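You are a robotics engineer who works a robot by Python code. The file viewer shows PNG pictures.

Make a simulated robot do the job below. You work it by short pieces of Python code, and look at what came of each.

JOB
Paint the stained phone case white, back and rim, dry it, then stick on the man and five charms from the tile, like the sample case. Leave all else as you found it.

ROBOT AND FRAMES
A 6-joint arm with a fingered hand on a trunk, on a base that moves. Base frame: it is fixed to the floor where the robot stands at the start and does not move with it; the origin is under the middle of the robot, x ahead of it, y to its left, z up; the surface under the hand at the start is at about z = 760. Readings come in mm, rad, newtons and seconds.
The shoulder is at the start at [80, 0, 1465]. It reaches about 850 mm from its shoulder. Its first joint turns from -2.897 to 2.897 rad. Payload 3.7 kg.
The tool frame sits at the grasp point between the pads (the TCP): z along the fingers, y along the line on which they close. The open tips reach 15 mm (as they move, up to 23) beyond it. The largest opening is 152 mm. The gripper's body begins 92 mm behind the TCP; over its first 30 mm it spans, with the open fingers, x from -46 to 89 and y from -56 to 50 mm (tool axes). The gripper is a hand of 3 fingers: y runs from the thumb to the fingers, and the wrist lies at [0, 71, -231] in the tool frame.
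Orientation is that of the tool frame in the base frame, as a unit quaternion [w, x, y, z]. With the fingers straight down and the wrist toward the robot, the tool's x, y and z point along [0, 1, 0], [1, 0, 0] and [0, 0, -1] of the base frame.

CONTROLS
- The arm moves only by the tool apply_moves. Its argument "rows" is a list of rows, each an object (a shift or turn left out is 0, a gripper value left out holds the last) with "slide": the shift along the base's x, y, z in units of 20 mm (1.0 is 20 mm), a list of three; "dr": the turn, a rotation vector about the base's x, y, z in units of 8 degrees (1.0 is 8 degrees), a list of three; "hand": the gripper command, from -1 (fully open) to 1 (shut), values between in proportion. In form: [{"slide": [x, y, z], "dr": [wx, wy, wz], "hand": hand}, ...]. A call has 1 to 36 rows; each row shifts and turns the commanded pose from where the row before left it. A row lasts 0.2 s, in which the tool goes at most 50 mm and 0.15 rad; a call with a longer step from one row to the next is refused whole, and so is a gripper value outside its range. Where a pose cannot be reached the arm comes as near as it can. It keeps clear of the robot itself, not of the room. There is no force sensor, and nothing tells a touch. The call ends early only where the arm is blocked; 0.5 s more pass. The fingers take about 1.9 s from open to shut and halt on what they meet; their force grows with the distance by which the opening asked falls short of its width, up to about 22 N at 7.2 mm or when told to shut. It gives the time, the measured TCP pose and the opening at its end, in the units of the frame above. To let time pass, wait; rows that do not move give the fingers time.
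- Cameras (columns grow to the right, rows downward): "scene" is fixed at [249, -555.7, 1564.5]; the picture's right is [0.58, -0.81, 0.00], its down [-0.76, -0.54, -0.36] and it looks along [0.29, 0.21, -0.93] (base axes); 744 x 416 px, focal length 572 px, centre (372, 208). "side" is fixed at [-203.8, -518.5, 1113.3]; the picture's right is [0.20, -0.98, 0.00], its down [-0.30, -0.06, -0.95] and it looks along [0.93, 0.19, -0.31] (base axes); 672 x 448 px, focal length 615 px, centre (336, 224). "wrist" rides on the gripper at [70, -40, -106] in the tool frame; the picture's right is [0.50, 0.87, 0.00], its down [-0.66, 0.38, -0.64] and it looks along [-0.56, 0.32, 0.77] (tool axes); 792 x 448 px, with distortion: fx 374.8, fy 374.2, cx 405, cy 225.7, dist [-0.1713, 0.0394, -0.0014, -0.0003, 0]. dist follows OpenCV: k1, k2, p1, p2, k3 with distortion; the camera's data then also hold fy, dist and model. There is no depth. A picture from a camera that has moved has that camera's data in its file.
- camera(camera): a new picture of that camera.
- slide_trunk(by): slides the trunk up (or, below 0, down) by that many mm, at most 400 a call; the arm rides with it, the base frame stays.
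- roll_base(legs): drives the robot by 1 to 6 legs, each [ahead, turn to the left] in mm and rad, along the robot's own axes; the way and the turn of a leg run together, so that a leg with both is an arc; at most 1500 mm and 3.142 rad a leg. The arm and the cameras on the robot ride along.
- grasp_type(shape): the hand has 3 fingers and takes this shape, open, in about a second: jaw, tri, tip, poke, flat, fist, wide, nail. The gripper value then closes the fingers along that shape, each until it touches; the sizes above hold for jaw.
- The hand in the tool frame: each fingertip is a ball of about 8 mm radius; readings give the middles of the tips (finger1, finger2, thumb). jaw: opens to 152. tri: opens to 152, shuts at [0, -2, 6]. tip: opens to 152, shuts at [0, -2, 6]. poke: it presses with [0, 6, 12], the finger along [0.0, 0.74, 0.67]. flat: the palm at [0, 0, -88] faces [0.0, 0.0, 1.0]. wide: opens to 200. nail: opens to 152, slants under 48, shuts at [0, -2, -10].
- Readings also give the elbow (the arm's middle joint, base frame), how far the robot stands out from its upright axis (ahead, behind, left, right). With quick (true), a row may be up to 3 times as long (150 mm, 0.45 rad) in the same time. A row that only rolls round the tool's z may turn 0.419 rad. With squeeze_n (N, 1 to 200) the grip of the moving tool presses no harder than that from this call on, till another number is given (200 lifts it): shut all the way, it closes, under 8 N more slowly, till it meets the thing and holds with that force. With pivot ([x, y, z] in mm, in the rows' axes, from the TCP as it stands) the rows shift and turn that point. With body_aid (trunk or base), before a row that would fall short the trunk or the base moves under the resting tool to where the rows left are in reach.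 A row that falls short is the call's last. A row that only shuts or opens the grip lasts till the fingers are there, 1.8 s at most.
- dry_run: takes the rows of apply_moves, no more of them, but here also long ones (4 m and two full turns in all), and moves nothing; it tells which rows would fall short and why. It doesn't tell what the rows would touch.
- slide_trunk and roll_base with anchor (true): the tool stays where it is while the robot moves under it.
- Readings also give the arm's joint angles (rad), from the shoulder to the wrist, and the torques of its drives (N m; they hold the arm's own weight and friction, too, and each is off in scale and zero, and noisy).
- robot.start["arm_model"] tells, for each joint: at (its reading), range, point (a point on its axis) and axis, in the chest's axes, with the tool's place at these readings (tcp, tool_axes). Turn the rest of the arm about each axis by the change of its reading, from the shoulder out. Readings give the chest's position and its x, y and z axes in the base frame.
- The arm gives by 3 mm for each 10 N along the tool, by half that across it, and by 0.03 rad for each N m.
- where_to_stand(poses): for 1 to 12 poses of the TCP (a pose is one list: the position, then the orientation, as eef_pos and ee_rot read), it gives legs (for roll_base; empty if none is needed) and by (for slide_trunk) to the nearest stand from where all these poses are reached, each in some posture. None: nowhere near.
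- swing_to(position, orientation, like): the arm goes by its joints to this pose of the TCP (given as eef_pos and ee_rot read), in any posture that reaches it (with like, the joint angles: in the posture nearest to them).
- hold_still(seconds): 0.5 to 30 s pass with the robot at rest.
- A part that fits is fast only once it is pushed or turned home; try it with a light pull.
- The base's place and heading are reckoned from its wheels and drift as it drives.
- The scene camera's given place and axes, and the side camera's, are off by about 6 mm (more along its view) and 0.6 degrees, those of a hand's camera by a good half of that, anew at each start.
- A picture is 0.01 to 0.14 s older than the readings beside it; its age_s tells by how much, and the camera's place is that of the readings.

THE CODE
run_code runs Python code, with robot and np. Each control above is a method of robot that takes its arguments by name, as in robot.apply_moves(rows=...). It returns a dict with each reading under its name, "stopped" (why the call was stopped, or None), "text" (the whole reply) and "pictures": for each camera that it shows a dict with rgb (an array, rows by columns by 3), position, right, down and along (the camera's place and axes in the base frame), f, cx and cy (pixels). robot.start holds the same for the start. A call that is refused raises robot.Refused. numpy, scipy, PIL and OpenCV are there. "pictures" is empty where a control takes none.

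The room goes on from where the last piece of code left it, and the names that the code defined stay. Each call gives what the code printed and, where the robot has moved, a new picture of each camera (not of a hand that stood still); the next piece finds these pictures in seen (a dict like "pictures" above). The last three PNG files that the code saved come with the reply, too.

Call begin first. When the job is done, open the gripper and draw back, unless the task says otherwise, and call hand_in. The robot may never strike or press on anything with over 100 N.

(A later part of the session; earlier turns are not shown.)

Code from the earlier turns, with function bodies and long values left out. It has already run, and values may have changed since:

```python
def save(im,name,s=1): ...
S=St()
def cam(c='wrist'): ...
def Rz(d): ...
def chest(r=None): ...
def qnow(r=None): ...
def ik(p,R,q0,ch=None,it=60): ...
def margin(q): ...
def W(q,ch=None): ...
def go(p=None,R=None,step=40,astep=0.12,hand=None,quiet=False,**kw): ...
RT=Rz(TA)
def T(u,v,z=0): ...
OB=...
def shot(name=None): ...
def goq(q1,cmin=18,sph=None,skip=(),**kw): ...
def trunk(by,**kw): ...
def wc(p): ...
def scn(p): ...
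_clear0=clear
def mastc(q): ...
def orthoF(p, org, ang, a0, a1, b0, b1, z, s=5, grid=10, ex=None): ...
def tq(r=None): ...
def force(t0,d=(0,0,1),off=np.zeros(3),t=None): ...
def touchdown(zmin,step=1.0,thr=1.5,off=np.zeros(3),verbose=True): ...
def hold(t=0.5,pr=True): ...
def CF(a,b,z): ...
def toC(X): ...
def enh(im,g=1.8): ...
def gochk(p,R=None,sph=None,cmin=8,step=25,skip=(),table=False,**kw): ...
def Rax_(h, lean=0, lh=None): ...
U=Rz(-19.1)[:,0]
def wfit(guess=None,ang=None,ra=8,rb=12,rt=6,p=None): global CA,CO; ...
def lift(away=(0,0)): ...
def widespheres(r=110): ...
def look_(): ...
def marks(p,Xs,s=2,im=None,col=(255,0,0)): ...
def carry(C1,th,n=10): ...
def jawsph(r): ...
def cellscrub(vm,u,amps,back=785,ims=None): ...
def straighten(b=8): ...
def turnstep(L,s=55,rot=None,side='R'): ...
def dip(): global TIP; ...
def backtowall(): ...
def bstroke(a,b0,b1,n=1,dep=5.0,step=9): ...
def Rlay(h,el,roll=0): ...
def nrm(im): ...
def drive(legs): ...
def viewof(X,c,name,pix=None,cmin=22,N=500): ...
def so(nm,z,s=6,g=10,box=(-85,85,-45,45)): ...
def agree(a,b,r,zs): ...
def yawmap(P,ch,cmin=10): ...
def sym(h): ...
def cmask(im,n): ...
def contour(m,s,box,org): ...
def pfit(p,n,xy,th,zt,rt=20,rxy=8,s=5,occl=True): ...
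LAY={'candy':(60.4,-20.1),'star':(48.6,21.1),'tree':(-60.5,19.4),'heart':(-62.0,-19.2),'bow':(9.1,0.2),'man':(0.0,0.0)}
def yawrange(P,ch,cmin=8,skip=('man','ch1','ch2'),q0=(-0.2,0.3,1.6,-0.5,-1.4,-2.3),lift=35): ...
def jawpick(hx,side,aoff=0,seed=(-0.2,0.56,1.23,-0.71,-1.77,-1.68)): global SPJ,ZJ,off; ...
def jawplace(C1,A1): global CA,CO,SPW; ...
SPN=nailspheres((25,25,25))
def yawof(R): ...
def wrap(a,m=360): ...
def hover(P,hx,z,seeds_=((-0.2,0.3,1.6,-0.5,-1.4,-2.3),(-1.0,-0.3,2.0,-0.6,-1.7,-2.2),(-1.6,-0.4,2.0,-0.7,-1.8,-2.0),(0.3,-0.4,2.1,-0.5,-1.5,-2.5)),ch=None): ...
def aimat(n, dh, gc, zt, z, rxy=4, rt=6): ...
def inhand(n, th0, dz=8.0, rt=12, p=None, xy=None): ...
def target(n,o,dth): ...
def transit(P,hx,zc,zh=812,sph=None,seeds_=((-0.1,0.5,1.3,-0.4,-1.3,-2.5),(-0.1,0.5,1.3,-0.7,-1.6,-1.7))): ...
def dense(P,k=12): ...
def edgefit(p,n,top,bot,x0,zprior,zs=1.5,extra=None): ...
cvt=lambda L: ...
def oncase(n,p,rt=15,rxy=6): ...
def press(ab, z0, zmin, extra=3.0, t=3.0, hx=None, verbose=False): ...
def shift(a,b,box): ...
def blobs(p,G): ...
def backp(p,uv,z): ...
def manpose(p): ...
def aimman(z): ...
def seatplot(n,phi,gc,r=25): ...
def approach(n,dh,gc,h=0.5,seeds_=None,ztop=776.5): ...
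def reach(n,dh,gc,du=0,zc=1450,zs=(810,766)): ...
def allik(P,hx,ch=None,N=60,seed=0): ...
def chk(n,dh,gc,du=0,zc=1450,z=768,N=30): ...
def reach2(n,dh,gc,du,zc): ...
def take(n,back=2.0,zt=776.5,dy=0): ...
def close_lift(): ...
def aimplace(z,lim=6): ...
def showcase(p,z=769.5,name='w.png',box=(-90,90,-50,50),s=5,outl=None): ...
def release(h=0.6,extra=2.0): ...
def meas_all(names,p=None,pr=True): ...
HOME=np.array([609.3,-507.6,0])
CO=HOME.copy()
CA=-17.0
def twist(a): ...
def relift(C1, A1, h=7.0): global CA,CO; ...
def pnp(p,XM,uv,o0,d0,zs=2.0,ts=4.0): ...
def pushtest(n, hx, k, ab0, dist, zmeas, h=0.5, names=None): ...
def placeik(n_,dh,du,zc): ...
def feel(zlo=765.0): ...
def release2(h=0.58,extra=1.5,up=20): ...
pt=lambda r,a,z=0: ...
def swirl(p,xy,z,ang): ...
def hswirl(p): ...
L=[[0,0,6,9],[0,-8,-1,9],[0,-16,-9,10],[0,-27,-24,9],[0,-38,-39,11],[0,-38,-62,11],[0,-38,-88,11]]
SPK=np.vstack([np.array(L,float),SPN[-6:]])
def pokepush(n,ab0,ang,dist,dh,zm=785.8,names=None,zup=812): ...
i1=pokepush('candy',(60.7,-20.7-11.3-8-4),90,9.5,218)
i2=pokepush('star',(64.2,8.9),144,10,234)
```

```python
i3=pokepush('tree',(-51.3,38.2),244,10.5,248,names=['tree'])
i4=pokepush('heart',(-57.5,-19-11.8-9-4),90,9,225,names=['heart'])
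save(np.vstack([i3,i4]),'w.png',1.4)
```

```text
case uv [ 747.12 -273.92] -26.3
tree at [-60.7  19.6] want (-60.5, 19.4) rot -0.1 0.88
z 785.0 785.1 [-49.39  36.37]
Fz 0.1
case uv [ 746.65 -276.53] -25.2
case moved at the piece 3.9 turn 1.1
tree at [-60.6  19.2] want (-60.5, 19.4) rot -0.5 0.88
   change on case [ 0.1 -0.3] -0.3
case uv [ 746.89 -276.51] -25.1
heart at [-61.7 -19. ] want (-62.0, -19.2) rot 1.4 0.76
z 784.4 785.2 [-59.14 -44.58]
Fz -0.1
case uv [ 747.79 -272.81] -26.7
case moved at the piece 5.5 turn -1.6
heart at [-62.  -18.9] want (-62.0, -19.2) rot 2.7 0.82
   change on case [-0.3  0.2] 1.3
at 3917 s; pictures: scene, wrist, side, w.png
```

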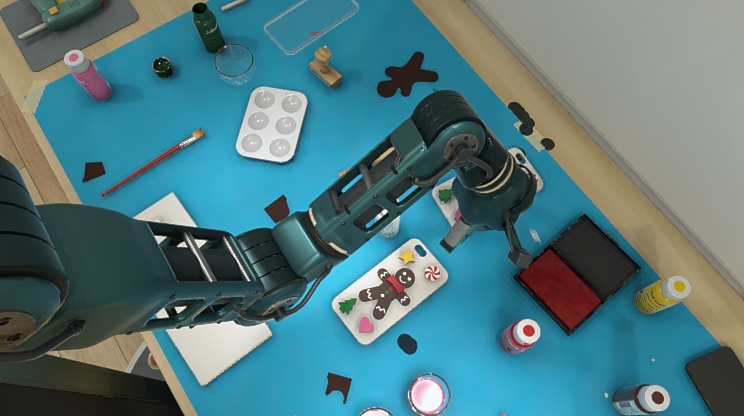

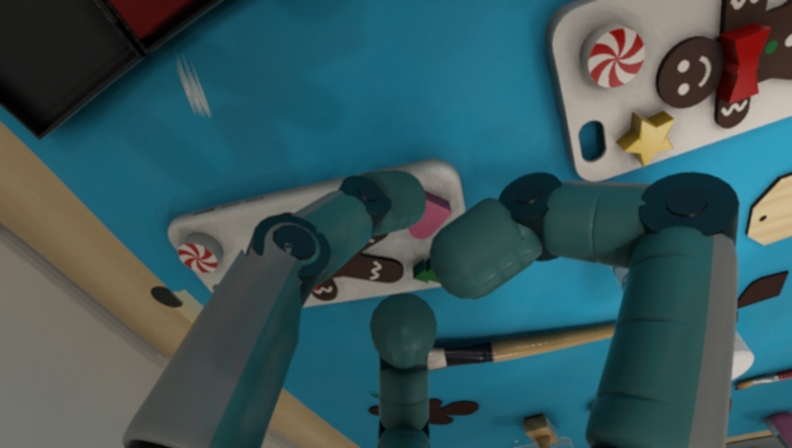

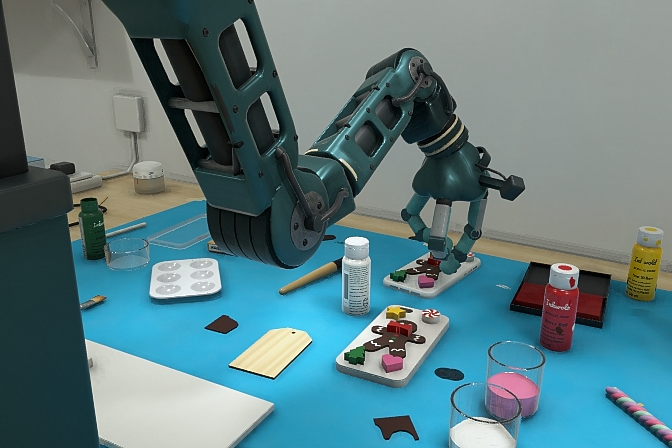

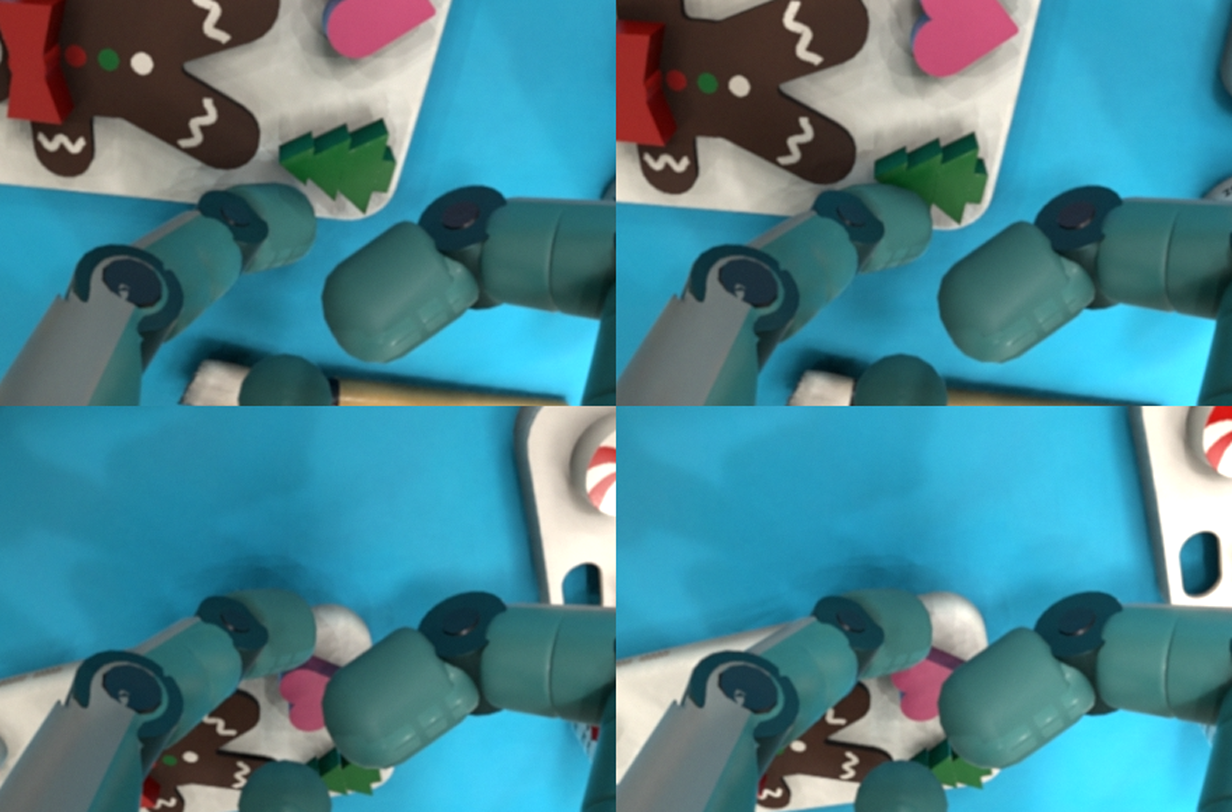

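```python
def nudge(X0,X1,hx,zm=776.5,zup=815,skip=('case',),step=2.0,look=True):
    gochk(np.r_[S.p[:2],max(S.p[2],zup)],sph=SPK,skip=skip,step=15,cmin=3)
    gochk(np.r_[X0[:2],zup],Rax_(hx),sph=SPK,skip=skip,step=20,cmin=3); hold(0.5,False); p0=shot()
    e=(X0-p0['Tp'])[:2]; dz=S.p[2]-(p0['Tp'][2]+W(qnow())[0][2])/2
    gochk(np.r_[S.p[:2]+e,zm+dz+14],sph=SPK,skip=skip,step=8,cmin=3); hold(0.5,False); T0=tq()
    gochk(np.r_[S.p[:2],zm+dz],sph=SPK,skip=skip,step=3,cmin=3); hold(0.5,False); pa=shot(); f=force(T0); print('z',pa['Tp'][2].round(1),'Fz',round(f,1)); assert f<2.5
    d=np.r_[(X1-X0)[:2],0]; gochk(S.p+d,sph=SPK,skip=skip,step=step,cmin=3); hold(0.5,False); pb=shot()
    go(S.p-d/np.linalg.norm(d)*5,step=3,quiet=True); go(np.r_[S.p[:2],zup],step=8,quiet=True); hold(0.5,False)
    return pa,pb
pa,pb=nudge(CF(-58,38.5+9+6,0),CF(-58,38.5+9-17,0),(CA+245)%360)
p=shot(); wfit(ang=CA+8,p=p,ra=10,rb=14,rt=8); print(CO-HOME)
save(enh(np.vstack([pa['rgb'],pb['rgb']]),1.4),'w.png',1.0)
```

```text
z 777.7 Fz -0.1
case uv [ 747.96 -285.21] -21.6
[ 4.16 -6.66  0.  ]
at 3929 s; pictures: scene, wrist, side, w.png
```

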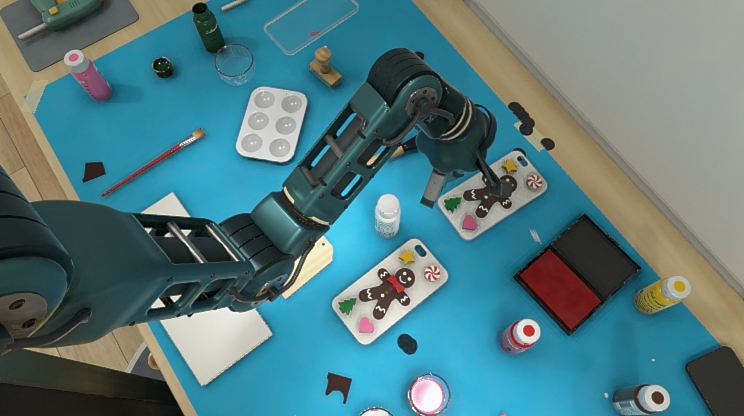

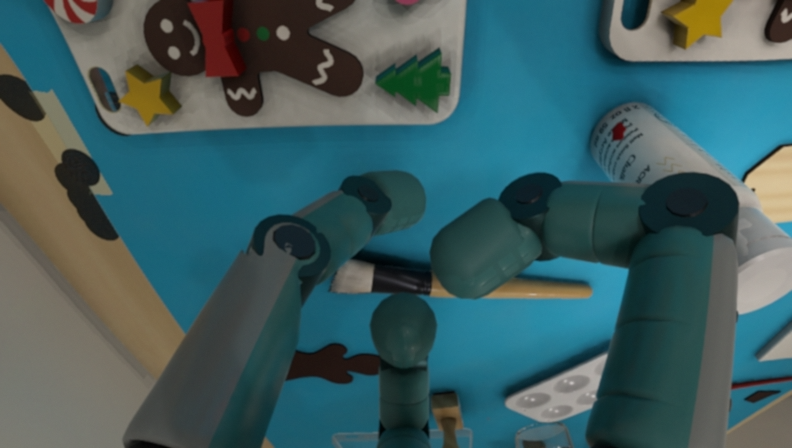

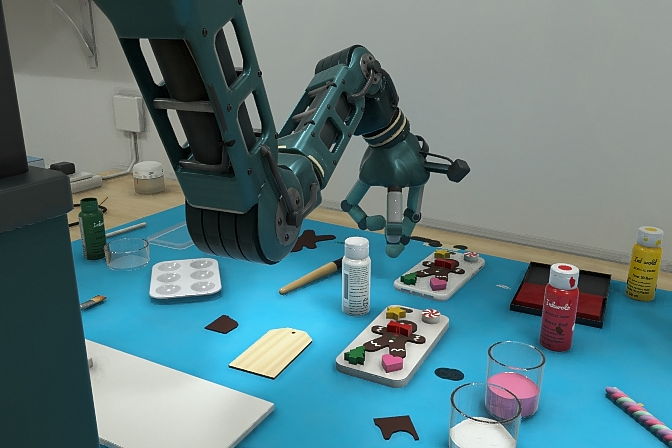

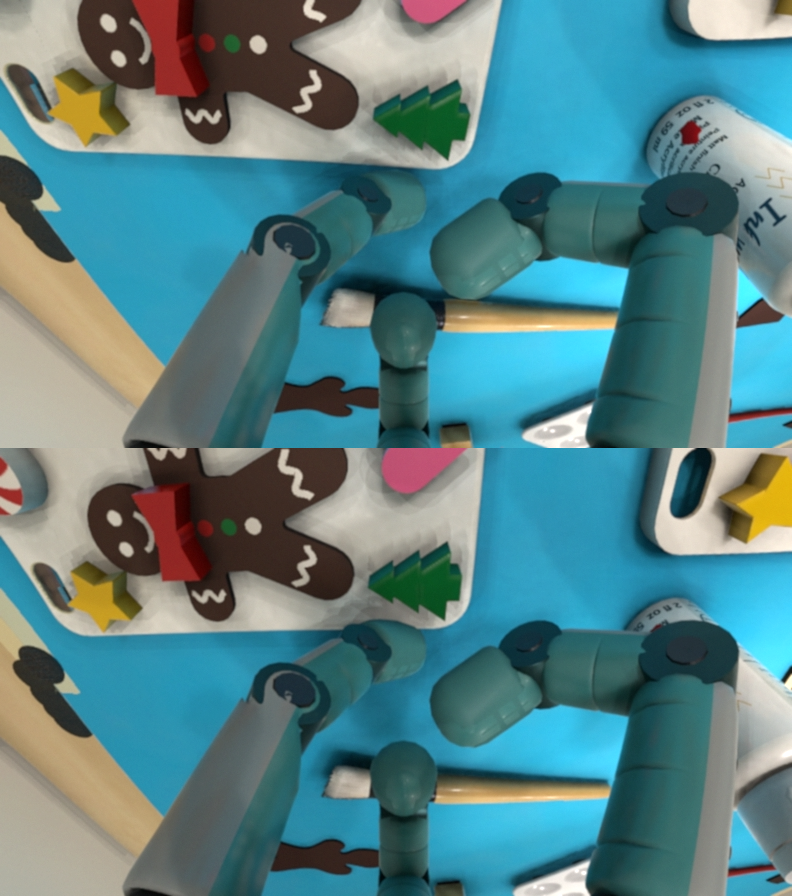

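```python
OB['case']=(CO[0],CO[1],85,782)
X0=CF(64,-38.5-9-6,0); pa,pb=nudge(X0,X0+Rz(CA+108)@[16.5,0,0],(CA+205)%360)
go(S.p+[0,0,60],step=15,quiet=True); hold(0.5,False)
p=shot(); wfit(ang=CA+3,p=p,ra=10,rb=12,rt=6); print(CO-HOME); OB['case']=(CO[0],CO[1],85,782)
print({k:v for k,v in OB.items() if k[:3] in('ink','sam','yel','red')})
```

```text
z 777.8 Fz 0.2
case uv [ 747.19 -277.1 ] -19.1
[6.09 1.26 0.  ]
{'red': (np.float64(441.3777529142628), np.float64(-646.6823582389345), 18, 856), 'yellow': (598, -772, 19, 861), 'samp1': (np.float64(360.6945125070075), np.float64(-457.30216078676483), 42, 783), 'samp2': (np.float64(403.902066300604), np.float64(-469.87623312525017), 42, 783), 'samp3': (np.float64(447.1096200942005), np.float64(-482.4503054637355), 42, 783), 'ink1': (545, -677, 66, 776), 'ink2': (615, -697, 66, 776)}
at 3943 s; pictures: scene, wrist, side
```

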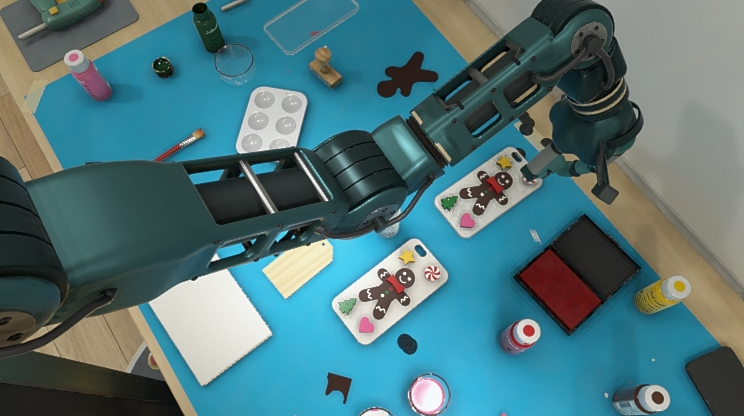

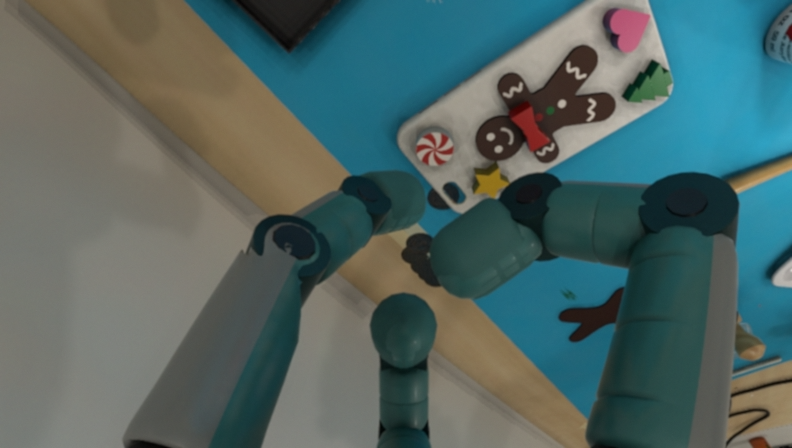

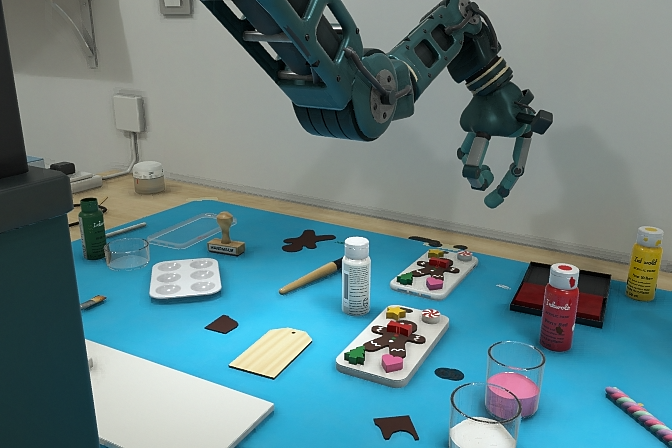

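```python
s0=robot.start['pictures']['scene']; s1=cam('scene')
oo=lambda s_,z=770:orthoF(scn(s_),np.zeros(2),yawof(RT),440,860,-570,-230,z,1.8,50)
A_,B_=oo(s0),oo(s1); save(np.hstack([A_,B_]),'w.png',1.15)
save(np.vstack([s0['rgb'],s1['rgb']]),'w2.png',1.4)
```

```text
at 3943 s; pictures: w.png, w2.png
```

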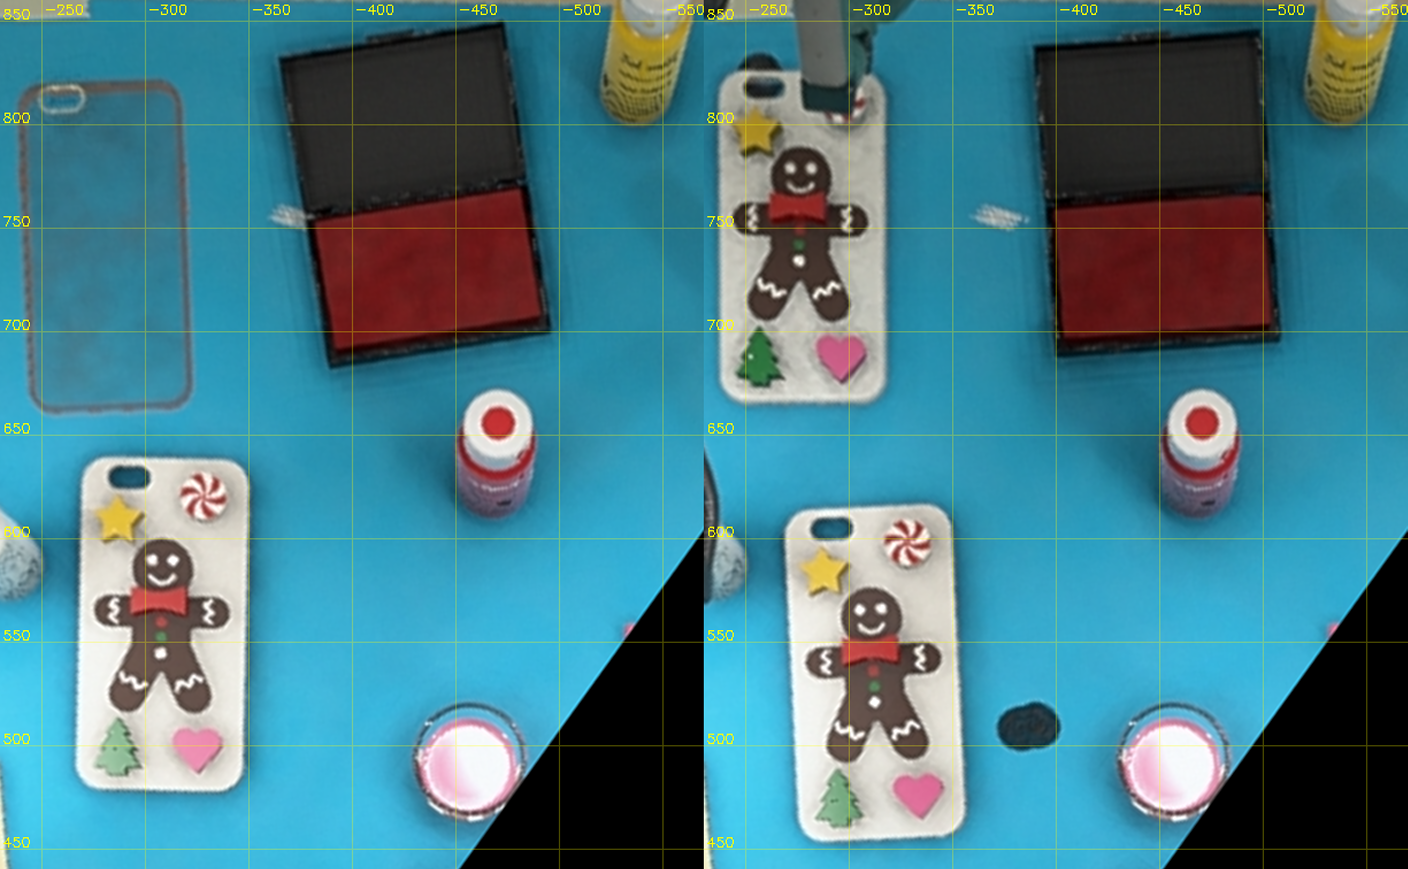

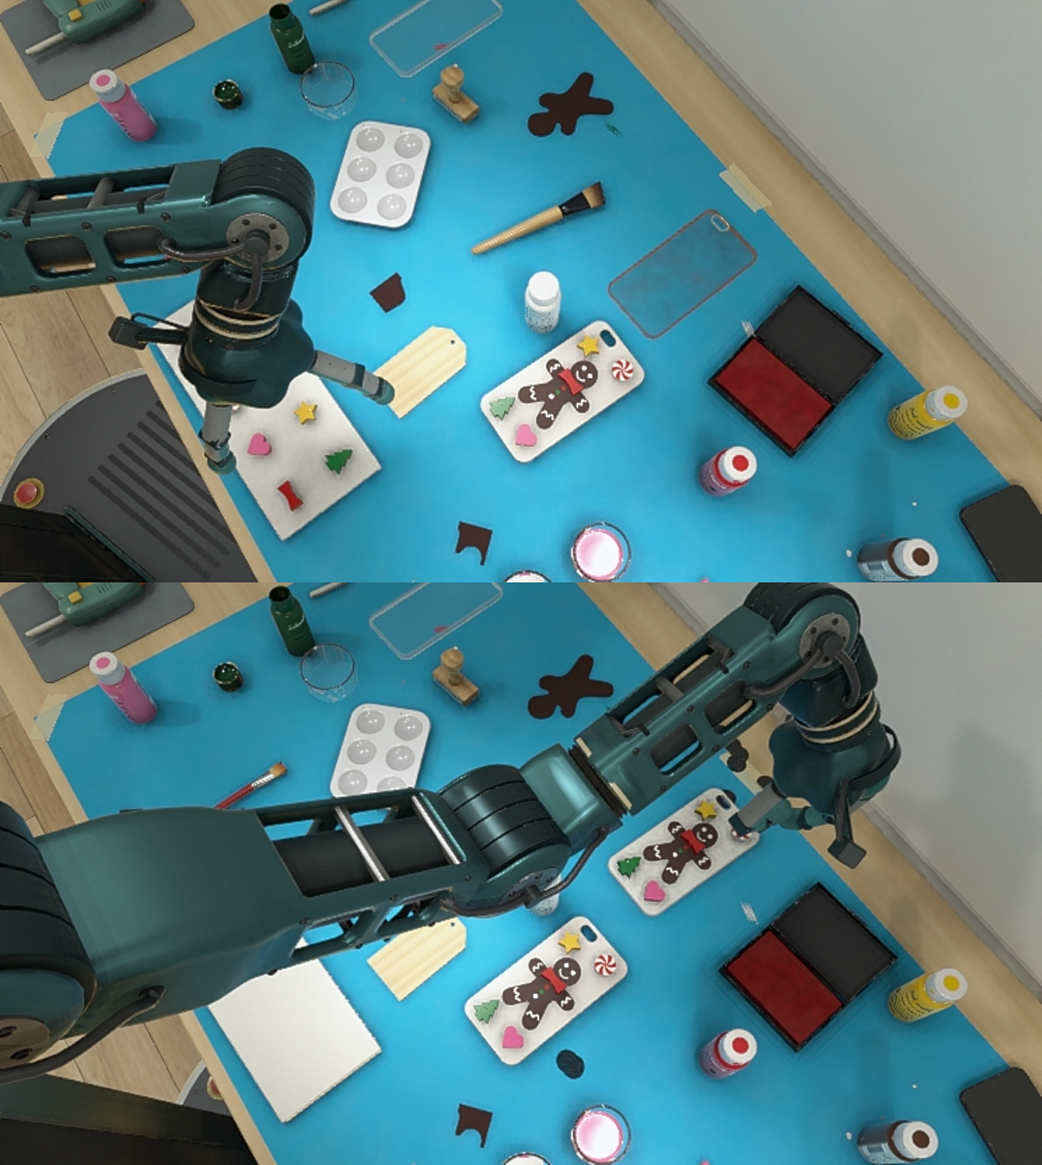

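```python
X0=T(793,-412,0); hx=195
gochk(np.r_[X0[:2],S.p[2]],Rax_(hx),sph=SPK,step=20,cmin=8)
gochk(np.r_[X0[:2],808],sph=SPK,step=15,cmin=8); hold(0.5,False); p=shot(); print(p['Tp']@RT,qnow())
save(enh(np.hstack([orthoF(wc(p),np.zeros(2),yawof(RT),680,860,-510,-350,z_,4,10) for z_ in (762,770)]),2.0),'w.png')
```

```text
[ 789.75 -412.06  806.29] [ 0.24  0.67  1.11 -0.47 -1.26 -2.38]
at 3946 s; pictures: scene, wrist, side, w.png
```

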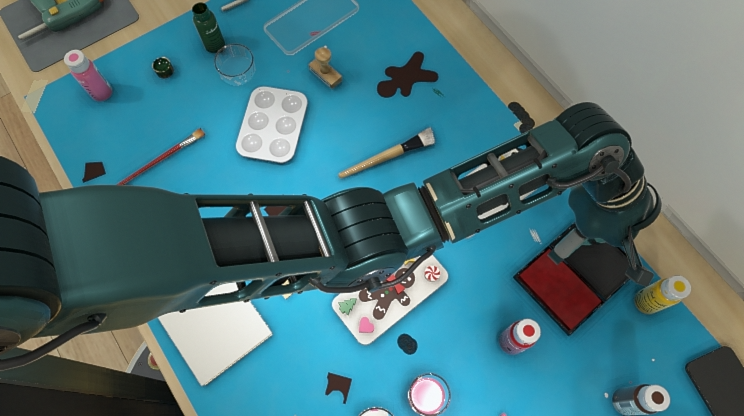

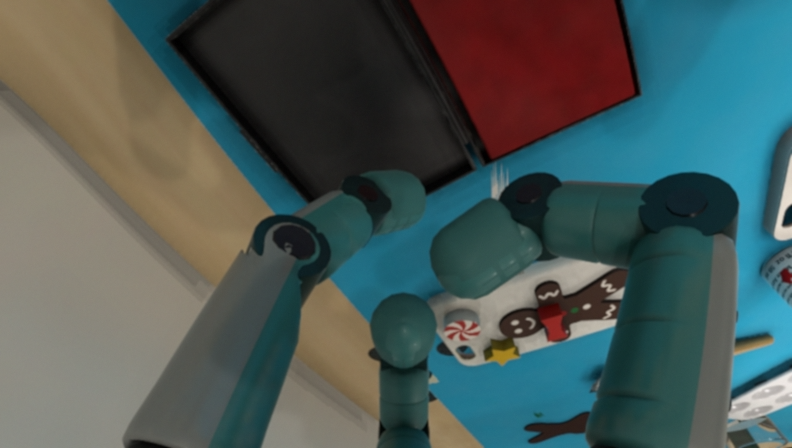

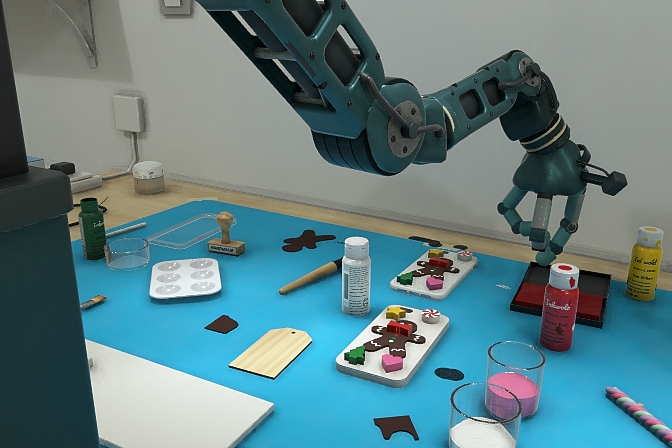

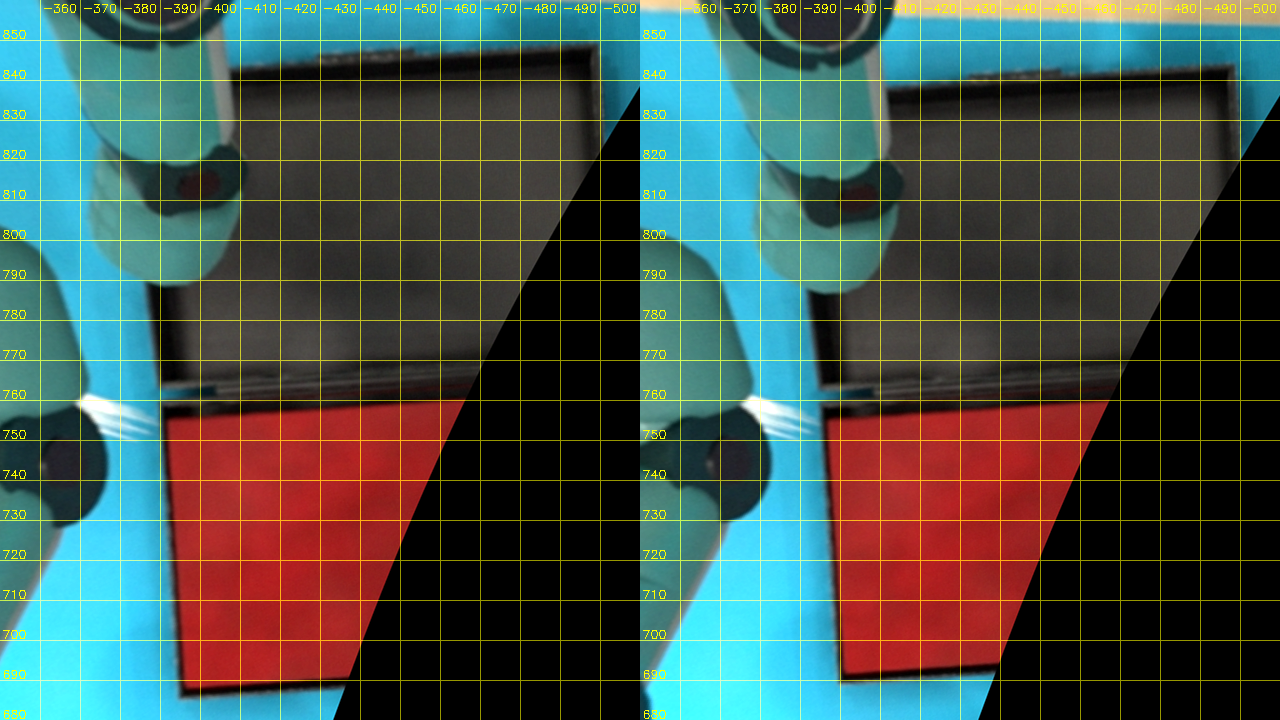

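```python
go(np.r_[(S.p+U*6)[:2],794],step=5,quiet=True); hold(0.5,False)
ok=touchdown(774,1.2,1.5,verbose=False); zt=W(qnow())[0][2]; print(ok,S.p[2],zt,S.last['eef_pos'])
if zt<781:
    go(S.p+[0,0,3.5],quiet=True); hold(0.5,False); T0=tq()
    d=Rz(yawof(RT)+96)@[1,0,0]; P0=S.p.copy()
    go(P0+d*20,step=2,quiet=True); hold(0.5,False); print('F',force(T0),force(T0,d=d))
p=shot(); save(enh(orthoF(wc(p),np.zeros(2),yawof(RT),680,860,-510,-350,770,4,10),2.0),'w.png')
```

```text
True 778.3999999999994 777.5044499676125 [617.5, -652.0, 776.9]
F 0.2564403073782106 -0.14577142301920173
at 3959 s; pictures: scene, wrist, side, w.png
```

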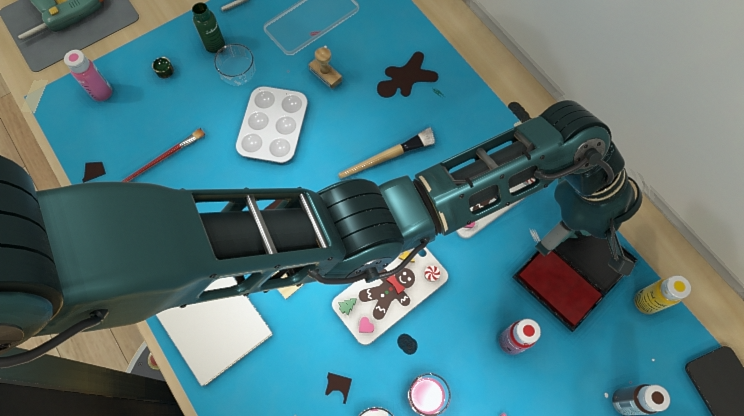

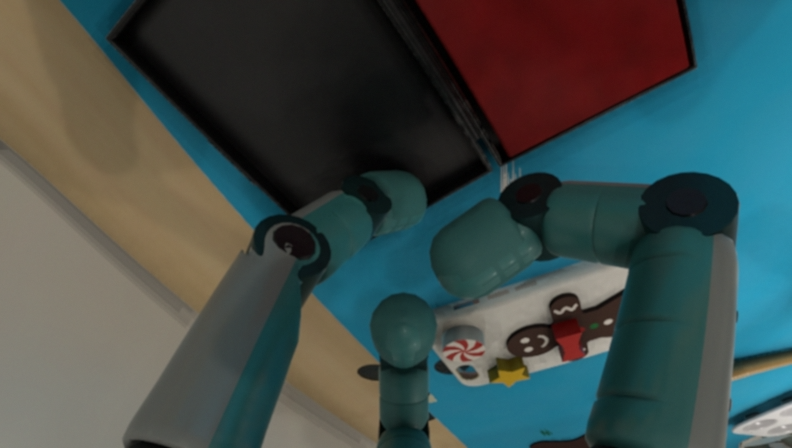

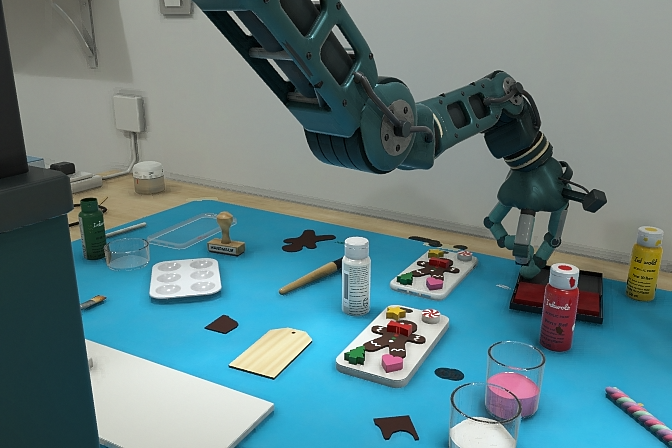

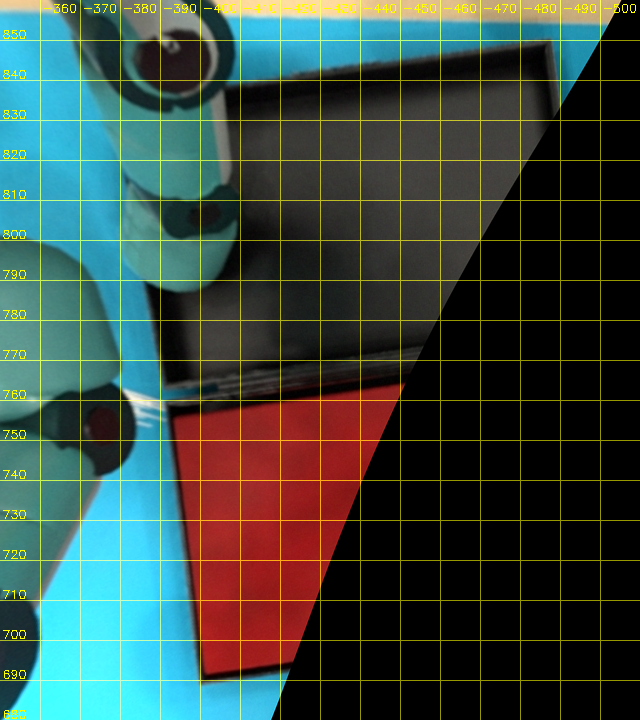

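```python
go(S.p+d*3.5,step=2,quiet=True); hold(0.5,False); go(S.p-d*5,step=3,quiet=True); go(np.r_[S.p[:2],815],step=6,quiet=True)
X0=T(742,-519,0)
for hx in (180,190,200,210,220):
    X=np.r_[X0[:2],778]; q,e=ik(X,Rax_(hx),qnow()); print(hx,round(e,4),round(margin(q),2),_clear0(X,Rax_(hx),q,None,SPK,('ink1','ink2'),False))
gochk(np.r_[S.p[:2],875],sph=SPK,step=15,cmin=8); gochk(np.r_[X0[:2],875],Rax_(195),sph=SPK,step=20,cmin=8); hold(0.5,False); p=shot()
save(np.hstack([oo(s0),oo(cam('scene'))])[:400],'w2.png',1.15)
save(enh(orthoF(wc(p),np.zeros(2),yawof(RT),600,870,-570,-350,770,3,10),1.8),'w.png')
```

```text
180 0.0001 0.73 (13.9, 'yellow', 19)
190 0.0001 0.53 (11.0, 'brown', 23)
200 0.0001 0.32 (11.0, 'brown', 23)
210 0.0 0.1 (11.0, 'brown', 23)
220 0.1356 0.0 (13.3, 'yellow', 4)
at 3966 s; pictures: scene, wrist, side, w2.png, w.png
```

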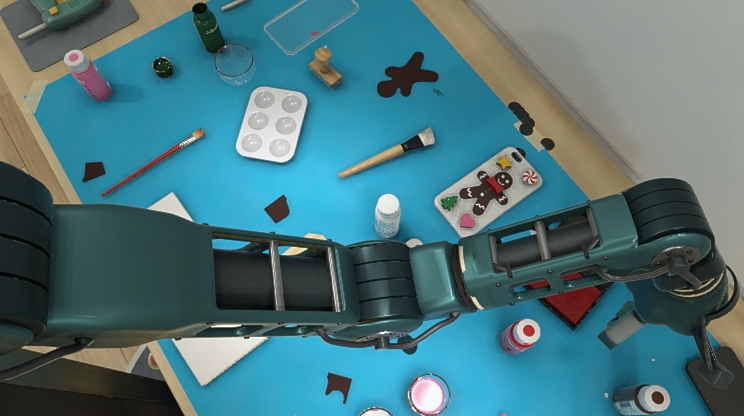

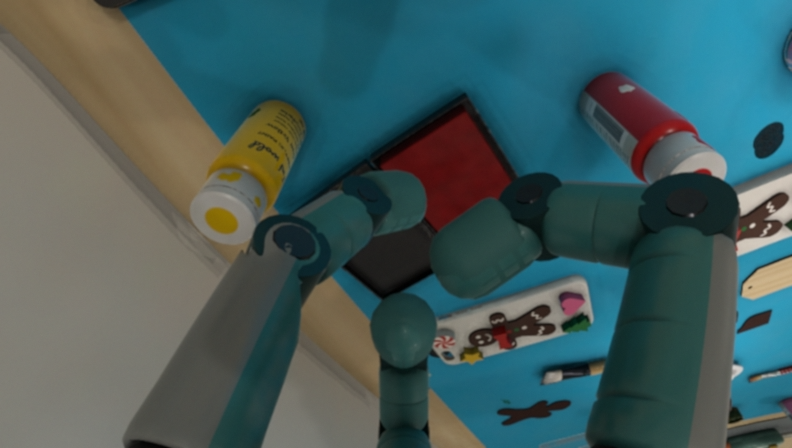

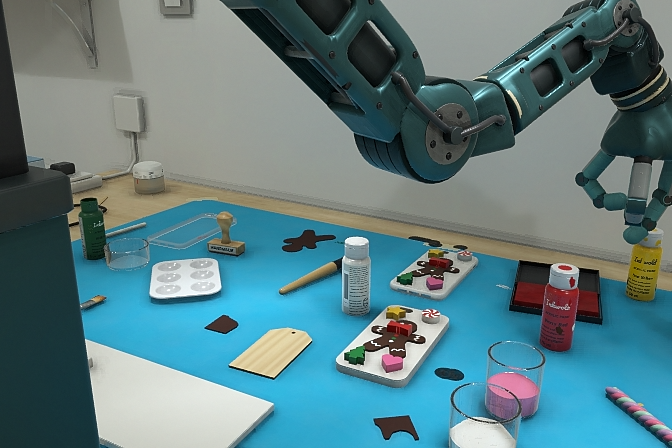

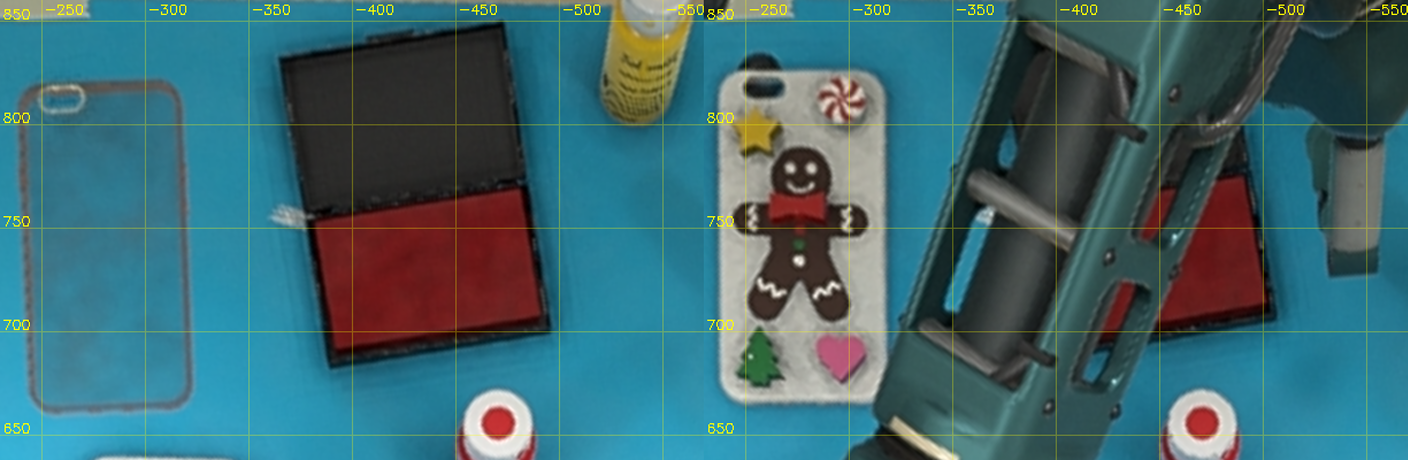

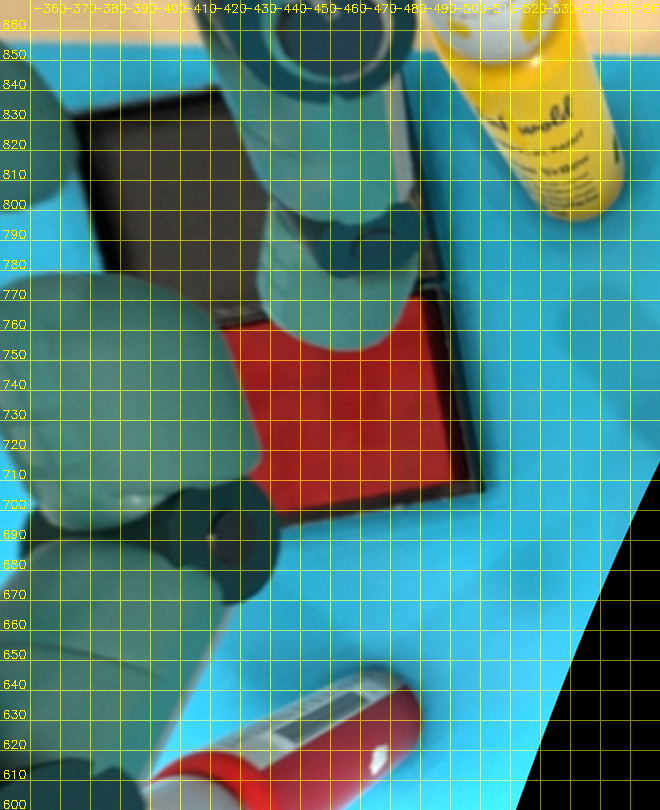

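```python
gochk(np.r_[S.p[:2],900],sph=SPK,step=15,cmin=8); gochk(np.r_[T(742,-420,0)[:2],900],sph=SPK,step=20,cmin=8)
trunk(1400-chest()[0][2])
SA=-16.3; SC=np.array([403.9,-470.1,0]); E0=SC+Rz(SA)@[-79-9,0,0]; E1=np.array([427.6,-473.9,0])+Rz(-20.35)@[-79-9,0,0]; dd=(E1-E0)/np.linalg.norm(E1-E0); print(E0,E1)
for hx in (150,165,180,195,210,230,250):
    try:
        q=hover(E0,hx,778,((-0.1,-0.2,1.8,-0.6,-1.5,-1.5),(0.3,-0.2,1.8,-0.3,-1.2,-2.4))); print(hx,q,round(margin(q),2),round(mastc(q)),_clear0(np.r_[E0[:2]-dd[:2]*7,778],Rax_(hx),q,None,SPK,('samp1','samp2','samp3'),False))
    except AssertionError: print(hx,'none')
```

```text
trunk [94.4, -284.3, 1398.8] [562.3, -640.9, 1036.9] None
[ 319.44 -445.4     0.  ] [ 345.09 -443.3     0.  ]
150 [ 0.05 -0.28  1.78 -0.69 -1.61 -1.42] 0.4 5 (50.4, 'ch2', 10)
165 none
180 none
195 none
210 none
230 none
250 none
at 3970 s; pictures: scene, wrist, side
```

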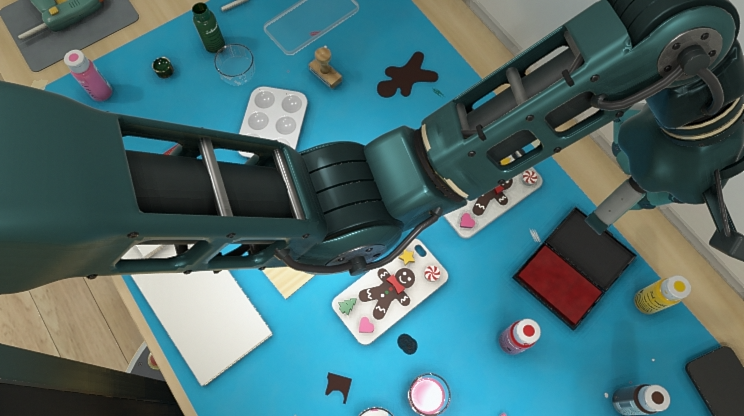

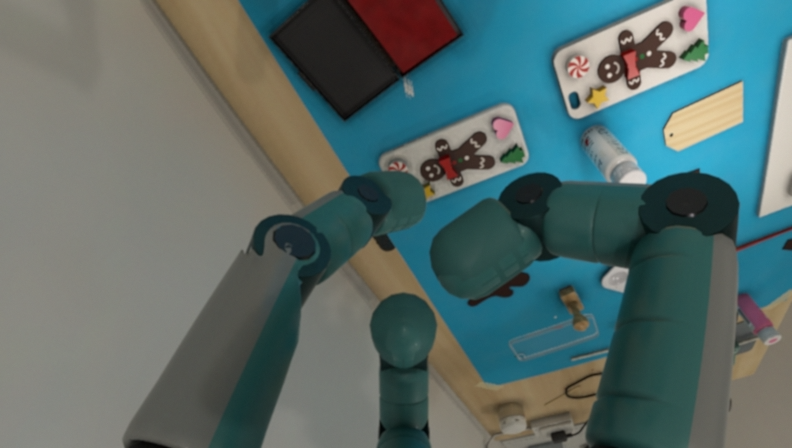

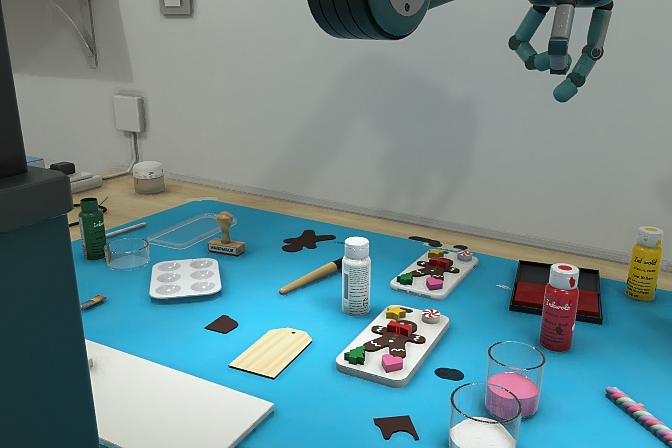

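```python
drive([[-90,0]])
hx=160; q=hover(E0,hx,825,((-0.1,-0.2,1.8,-0.6,-1.5,-1.5),)); print(q,margin(q),mastc(q),_clear0(np.r_[E0[:2]-dd[:2]*7,778],Rax_(hx),q,None,SPK,('samp1','samp2','samp3'),False))
goq(q,sph=SPK,quiet=True,cmin=15); hold(0.5,False); p=shot()
save(enh(orthoF(wc(p),SC,SA,-125,40,-70,70,769.5,5,10),1.3),'w.png')
```

```text
base [10.0, -252.4, -0.327] [  92.04 -235.23] None [474.8, -611.3, 1036.7]
[ 0.04 -0.06  1.76 -0.7  -1.66 -1.67] 0.34676309647462467 78.81839220276007 (50.1, 'ch2', 10)
at 3975 s; pictures: scene, wrist, side, w.png
```

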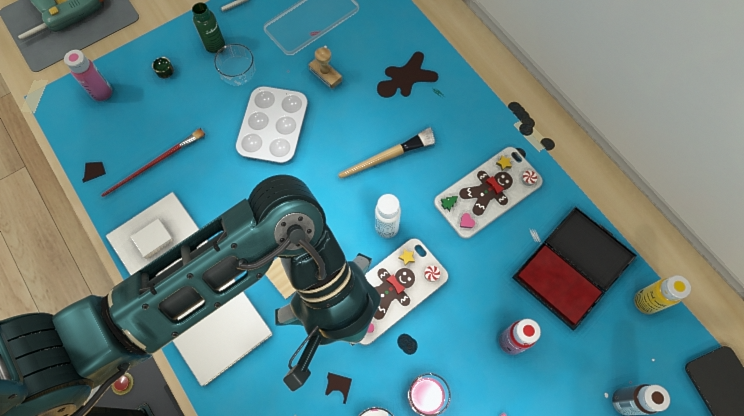

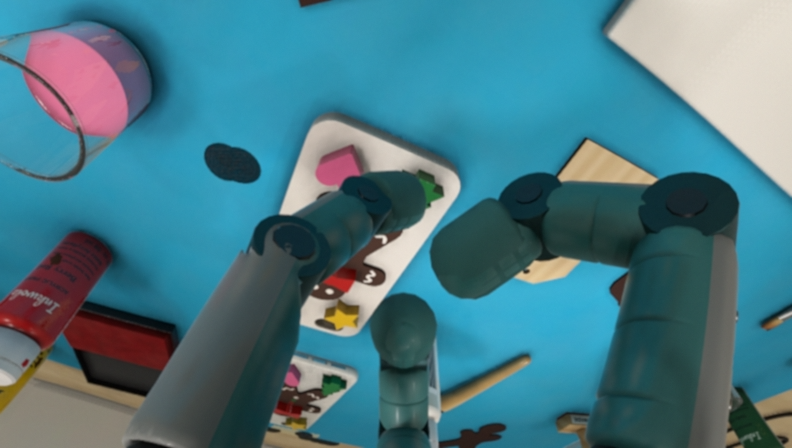

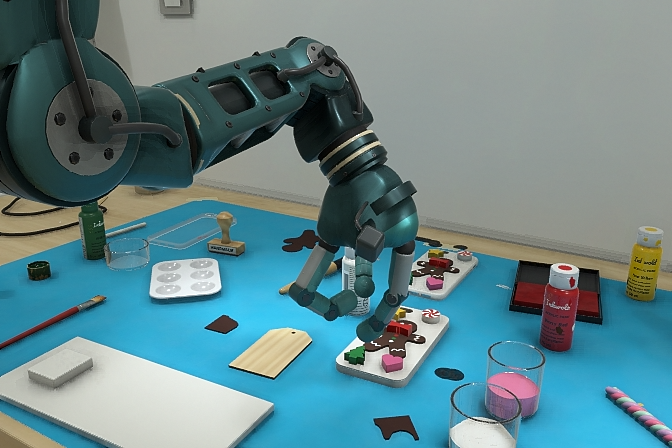

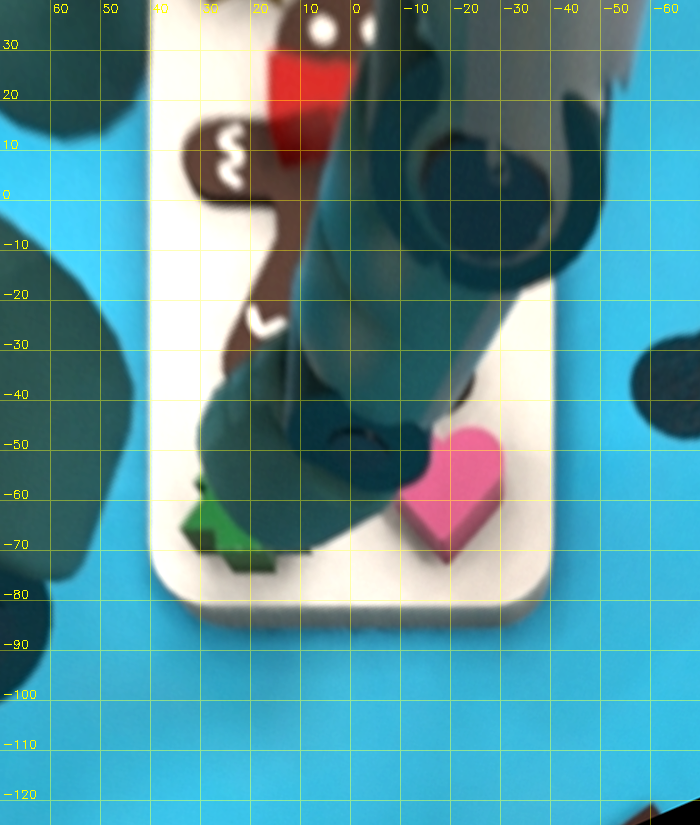

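```python
off_=Rz(SA)@[-2,0,0]
pa,pb=nudge(E0+off_-dd*7,E1+off_*0.75,160,zm=776.3,zup=822,skip=('samp1','samp2','samp3'))
go(S.p+[0,0,25],step=10,quiet=True)
save(enh(np.vstack([pa['rgb'],pb['rgb']]),1.2),'w.png',1.0)
for k,(c_) in zip(('samp1','samp2','samp3'),(-45,0,45)):
    X=np.array([427.6,-473.9,0])+Rz(-20.35)@[c_,0,0]; OB[k]=(X[0],X[1],42,783)
trunk(1465-chest()[0][2]); drive([[-70,0]])
save(np.hstack([oo(s0),oo(cam('scene'))]),'w2.png',1.15)
```

```text
z 775.7 Fz 0.1
trunk [8.3, -253.9, 1464.7] [336.5, -446.2, 911.9] None
base [-61.2, -231.1, -0.337] [  17.79 -238.4 ] None [266.6, -420.7, 913.6]
at 3991 s; pictures: scene, wrist, side, w.png, w2.png
```

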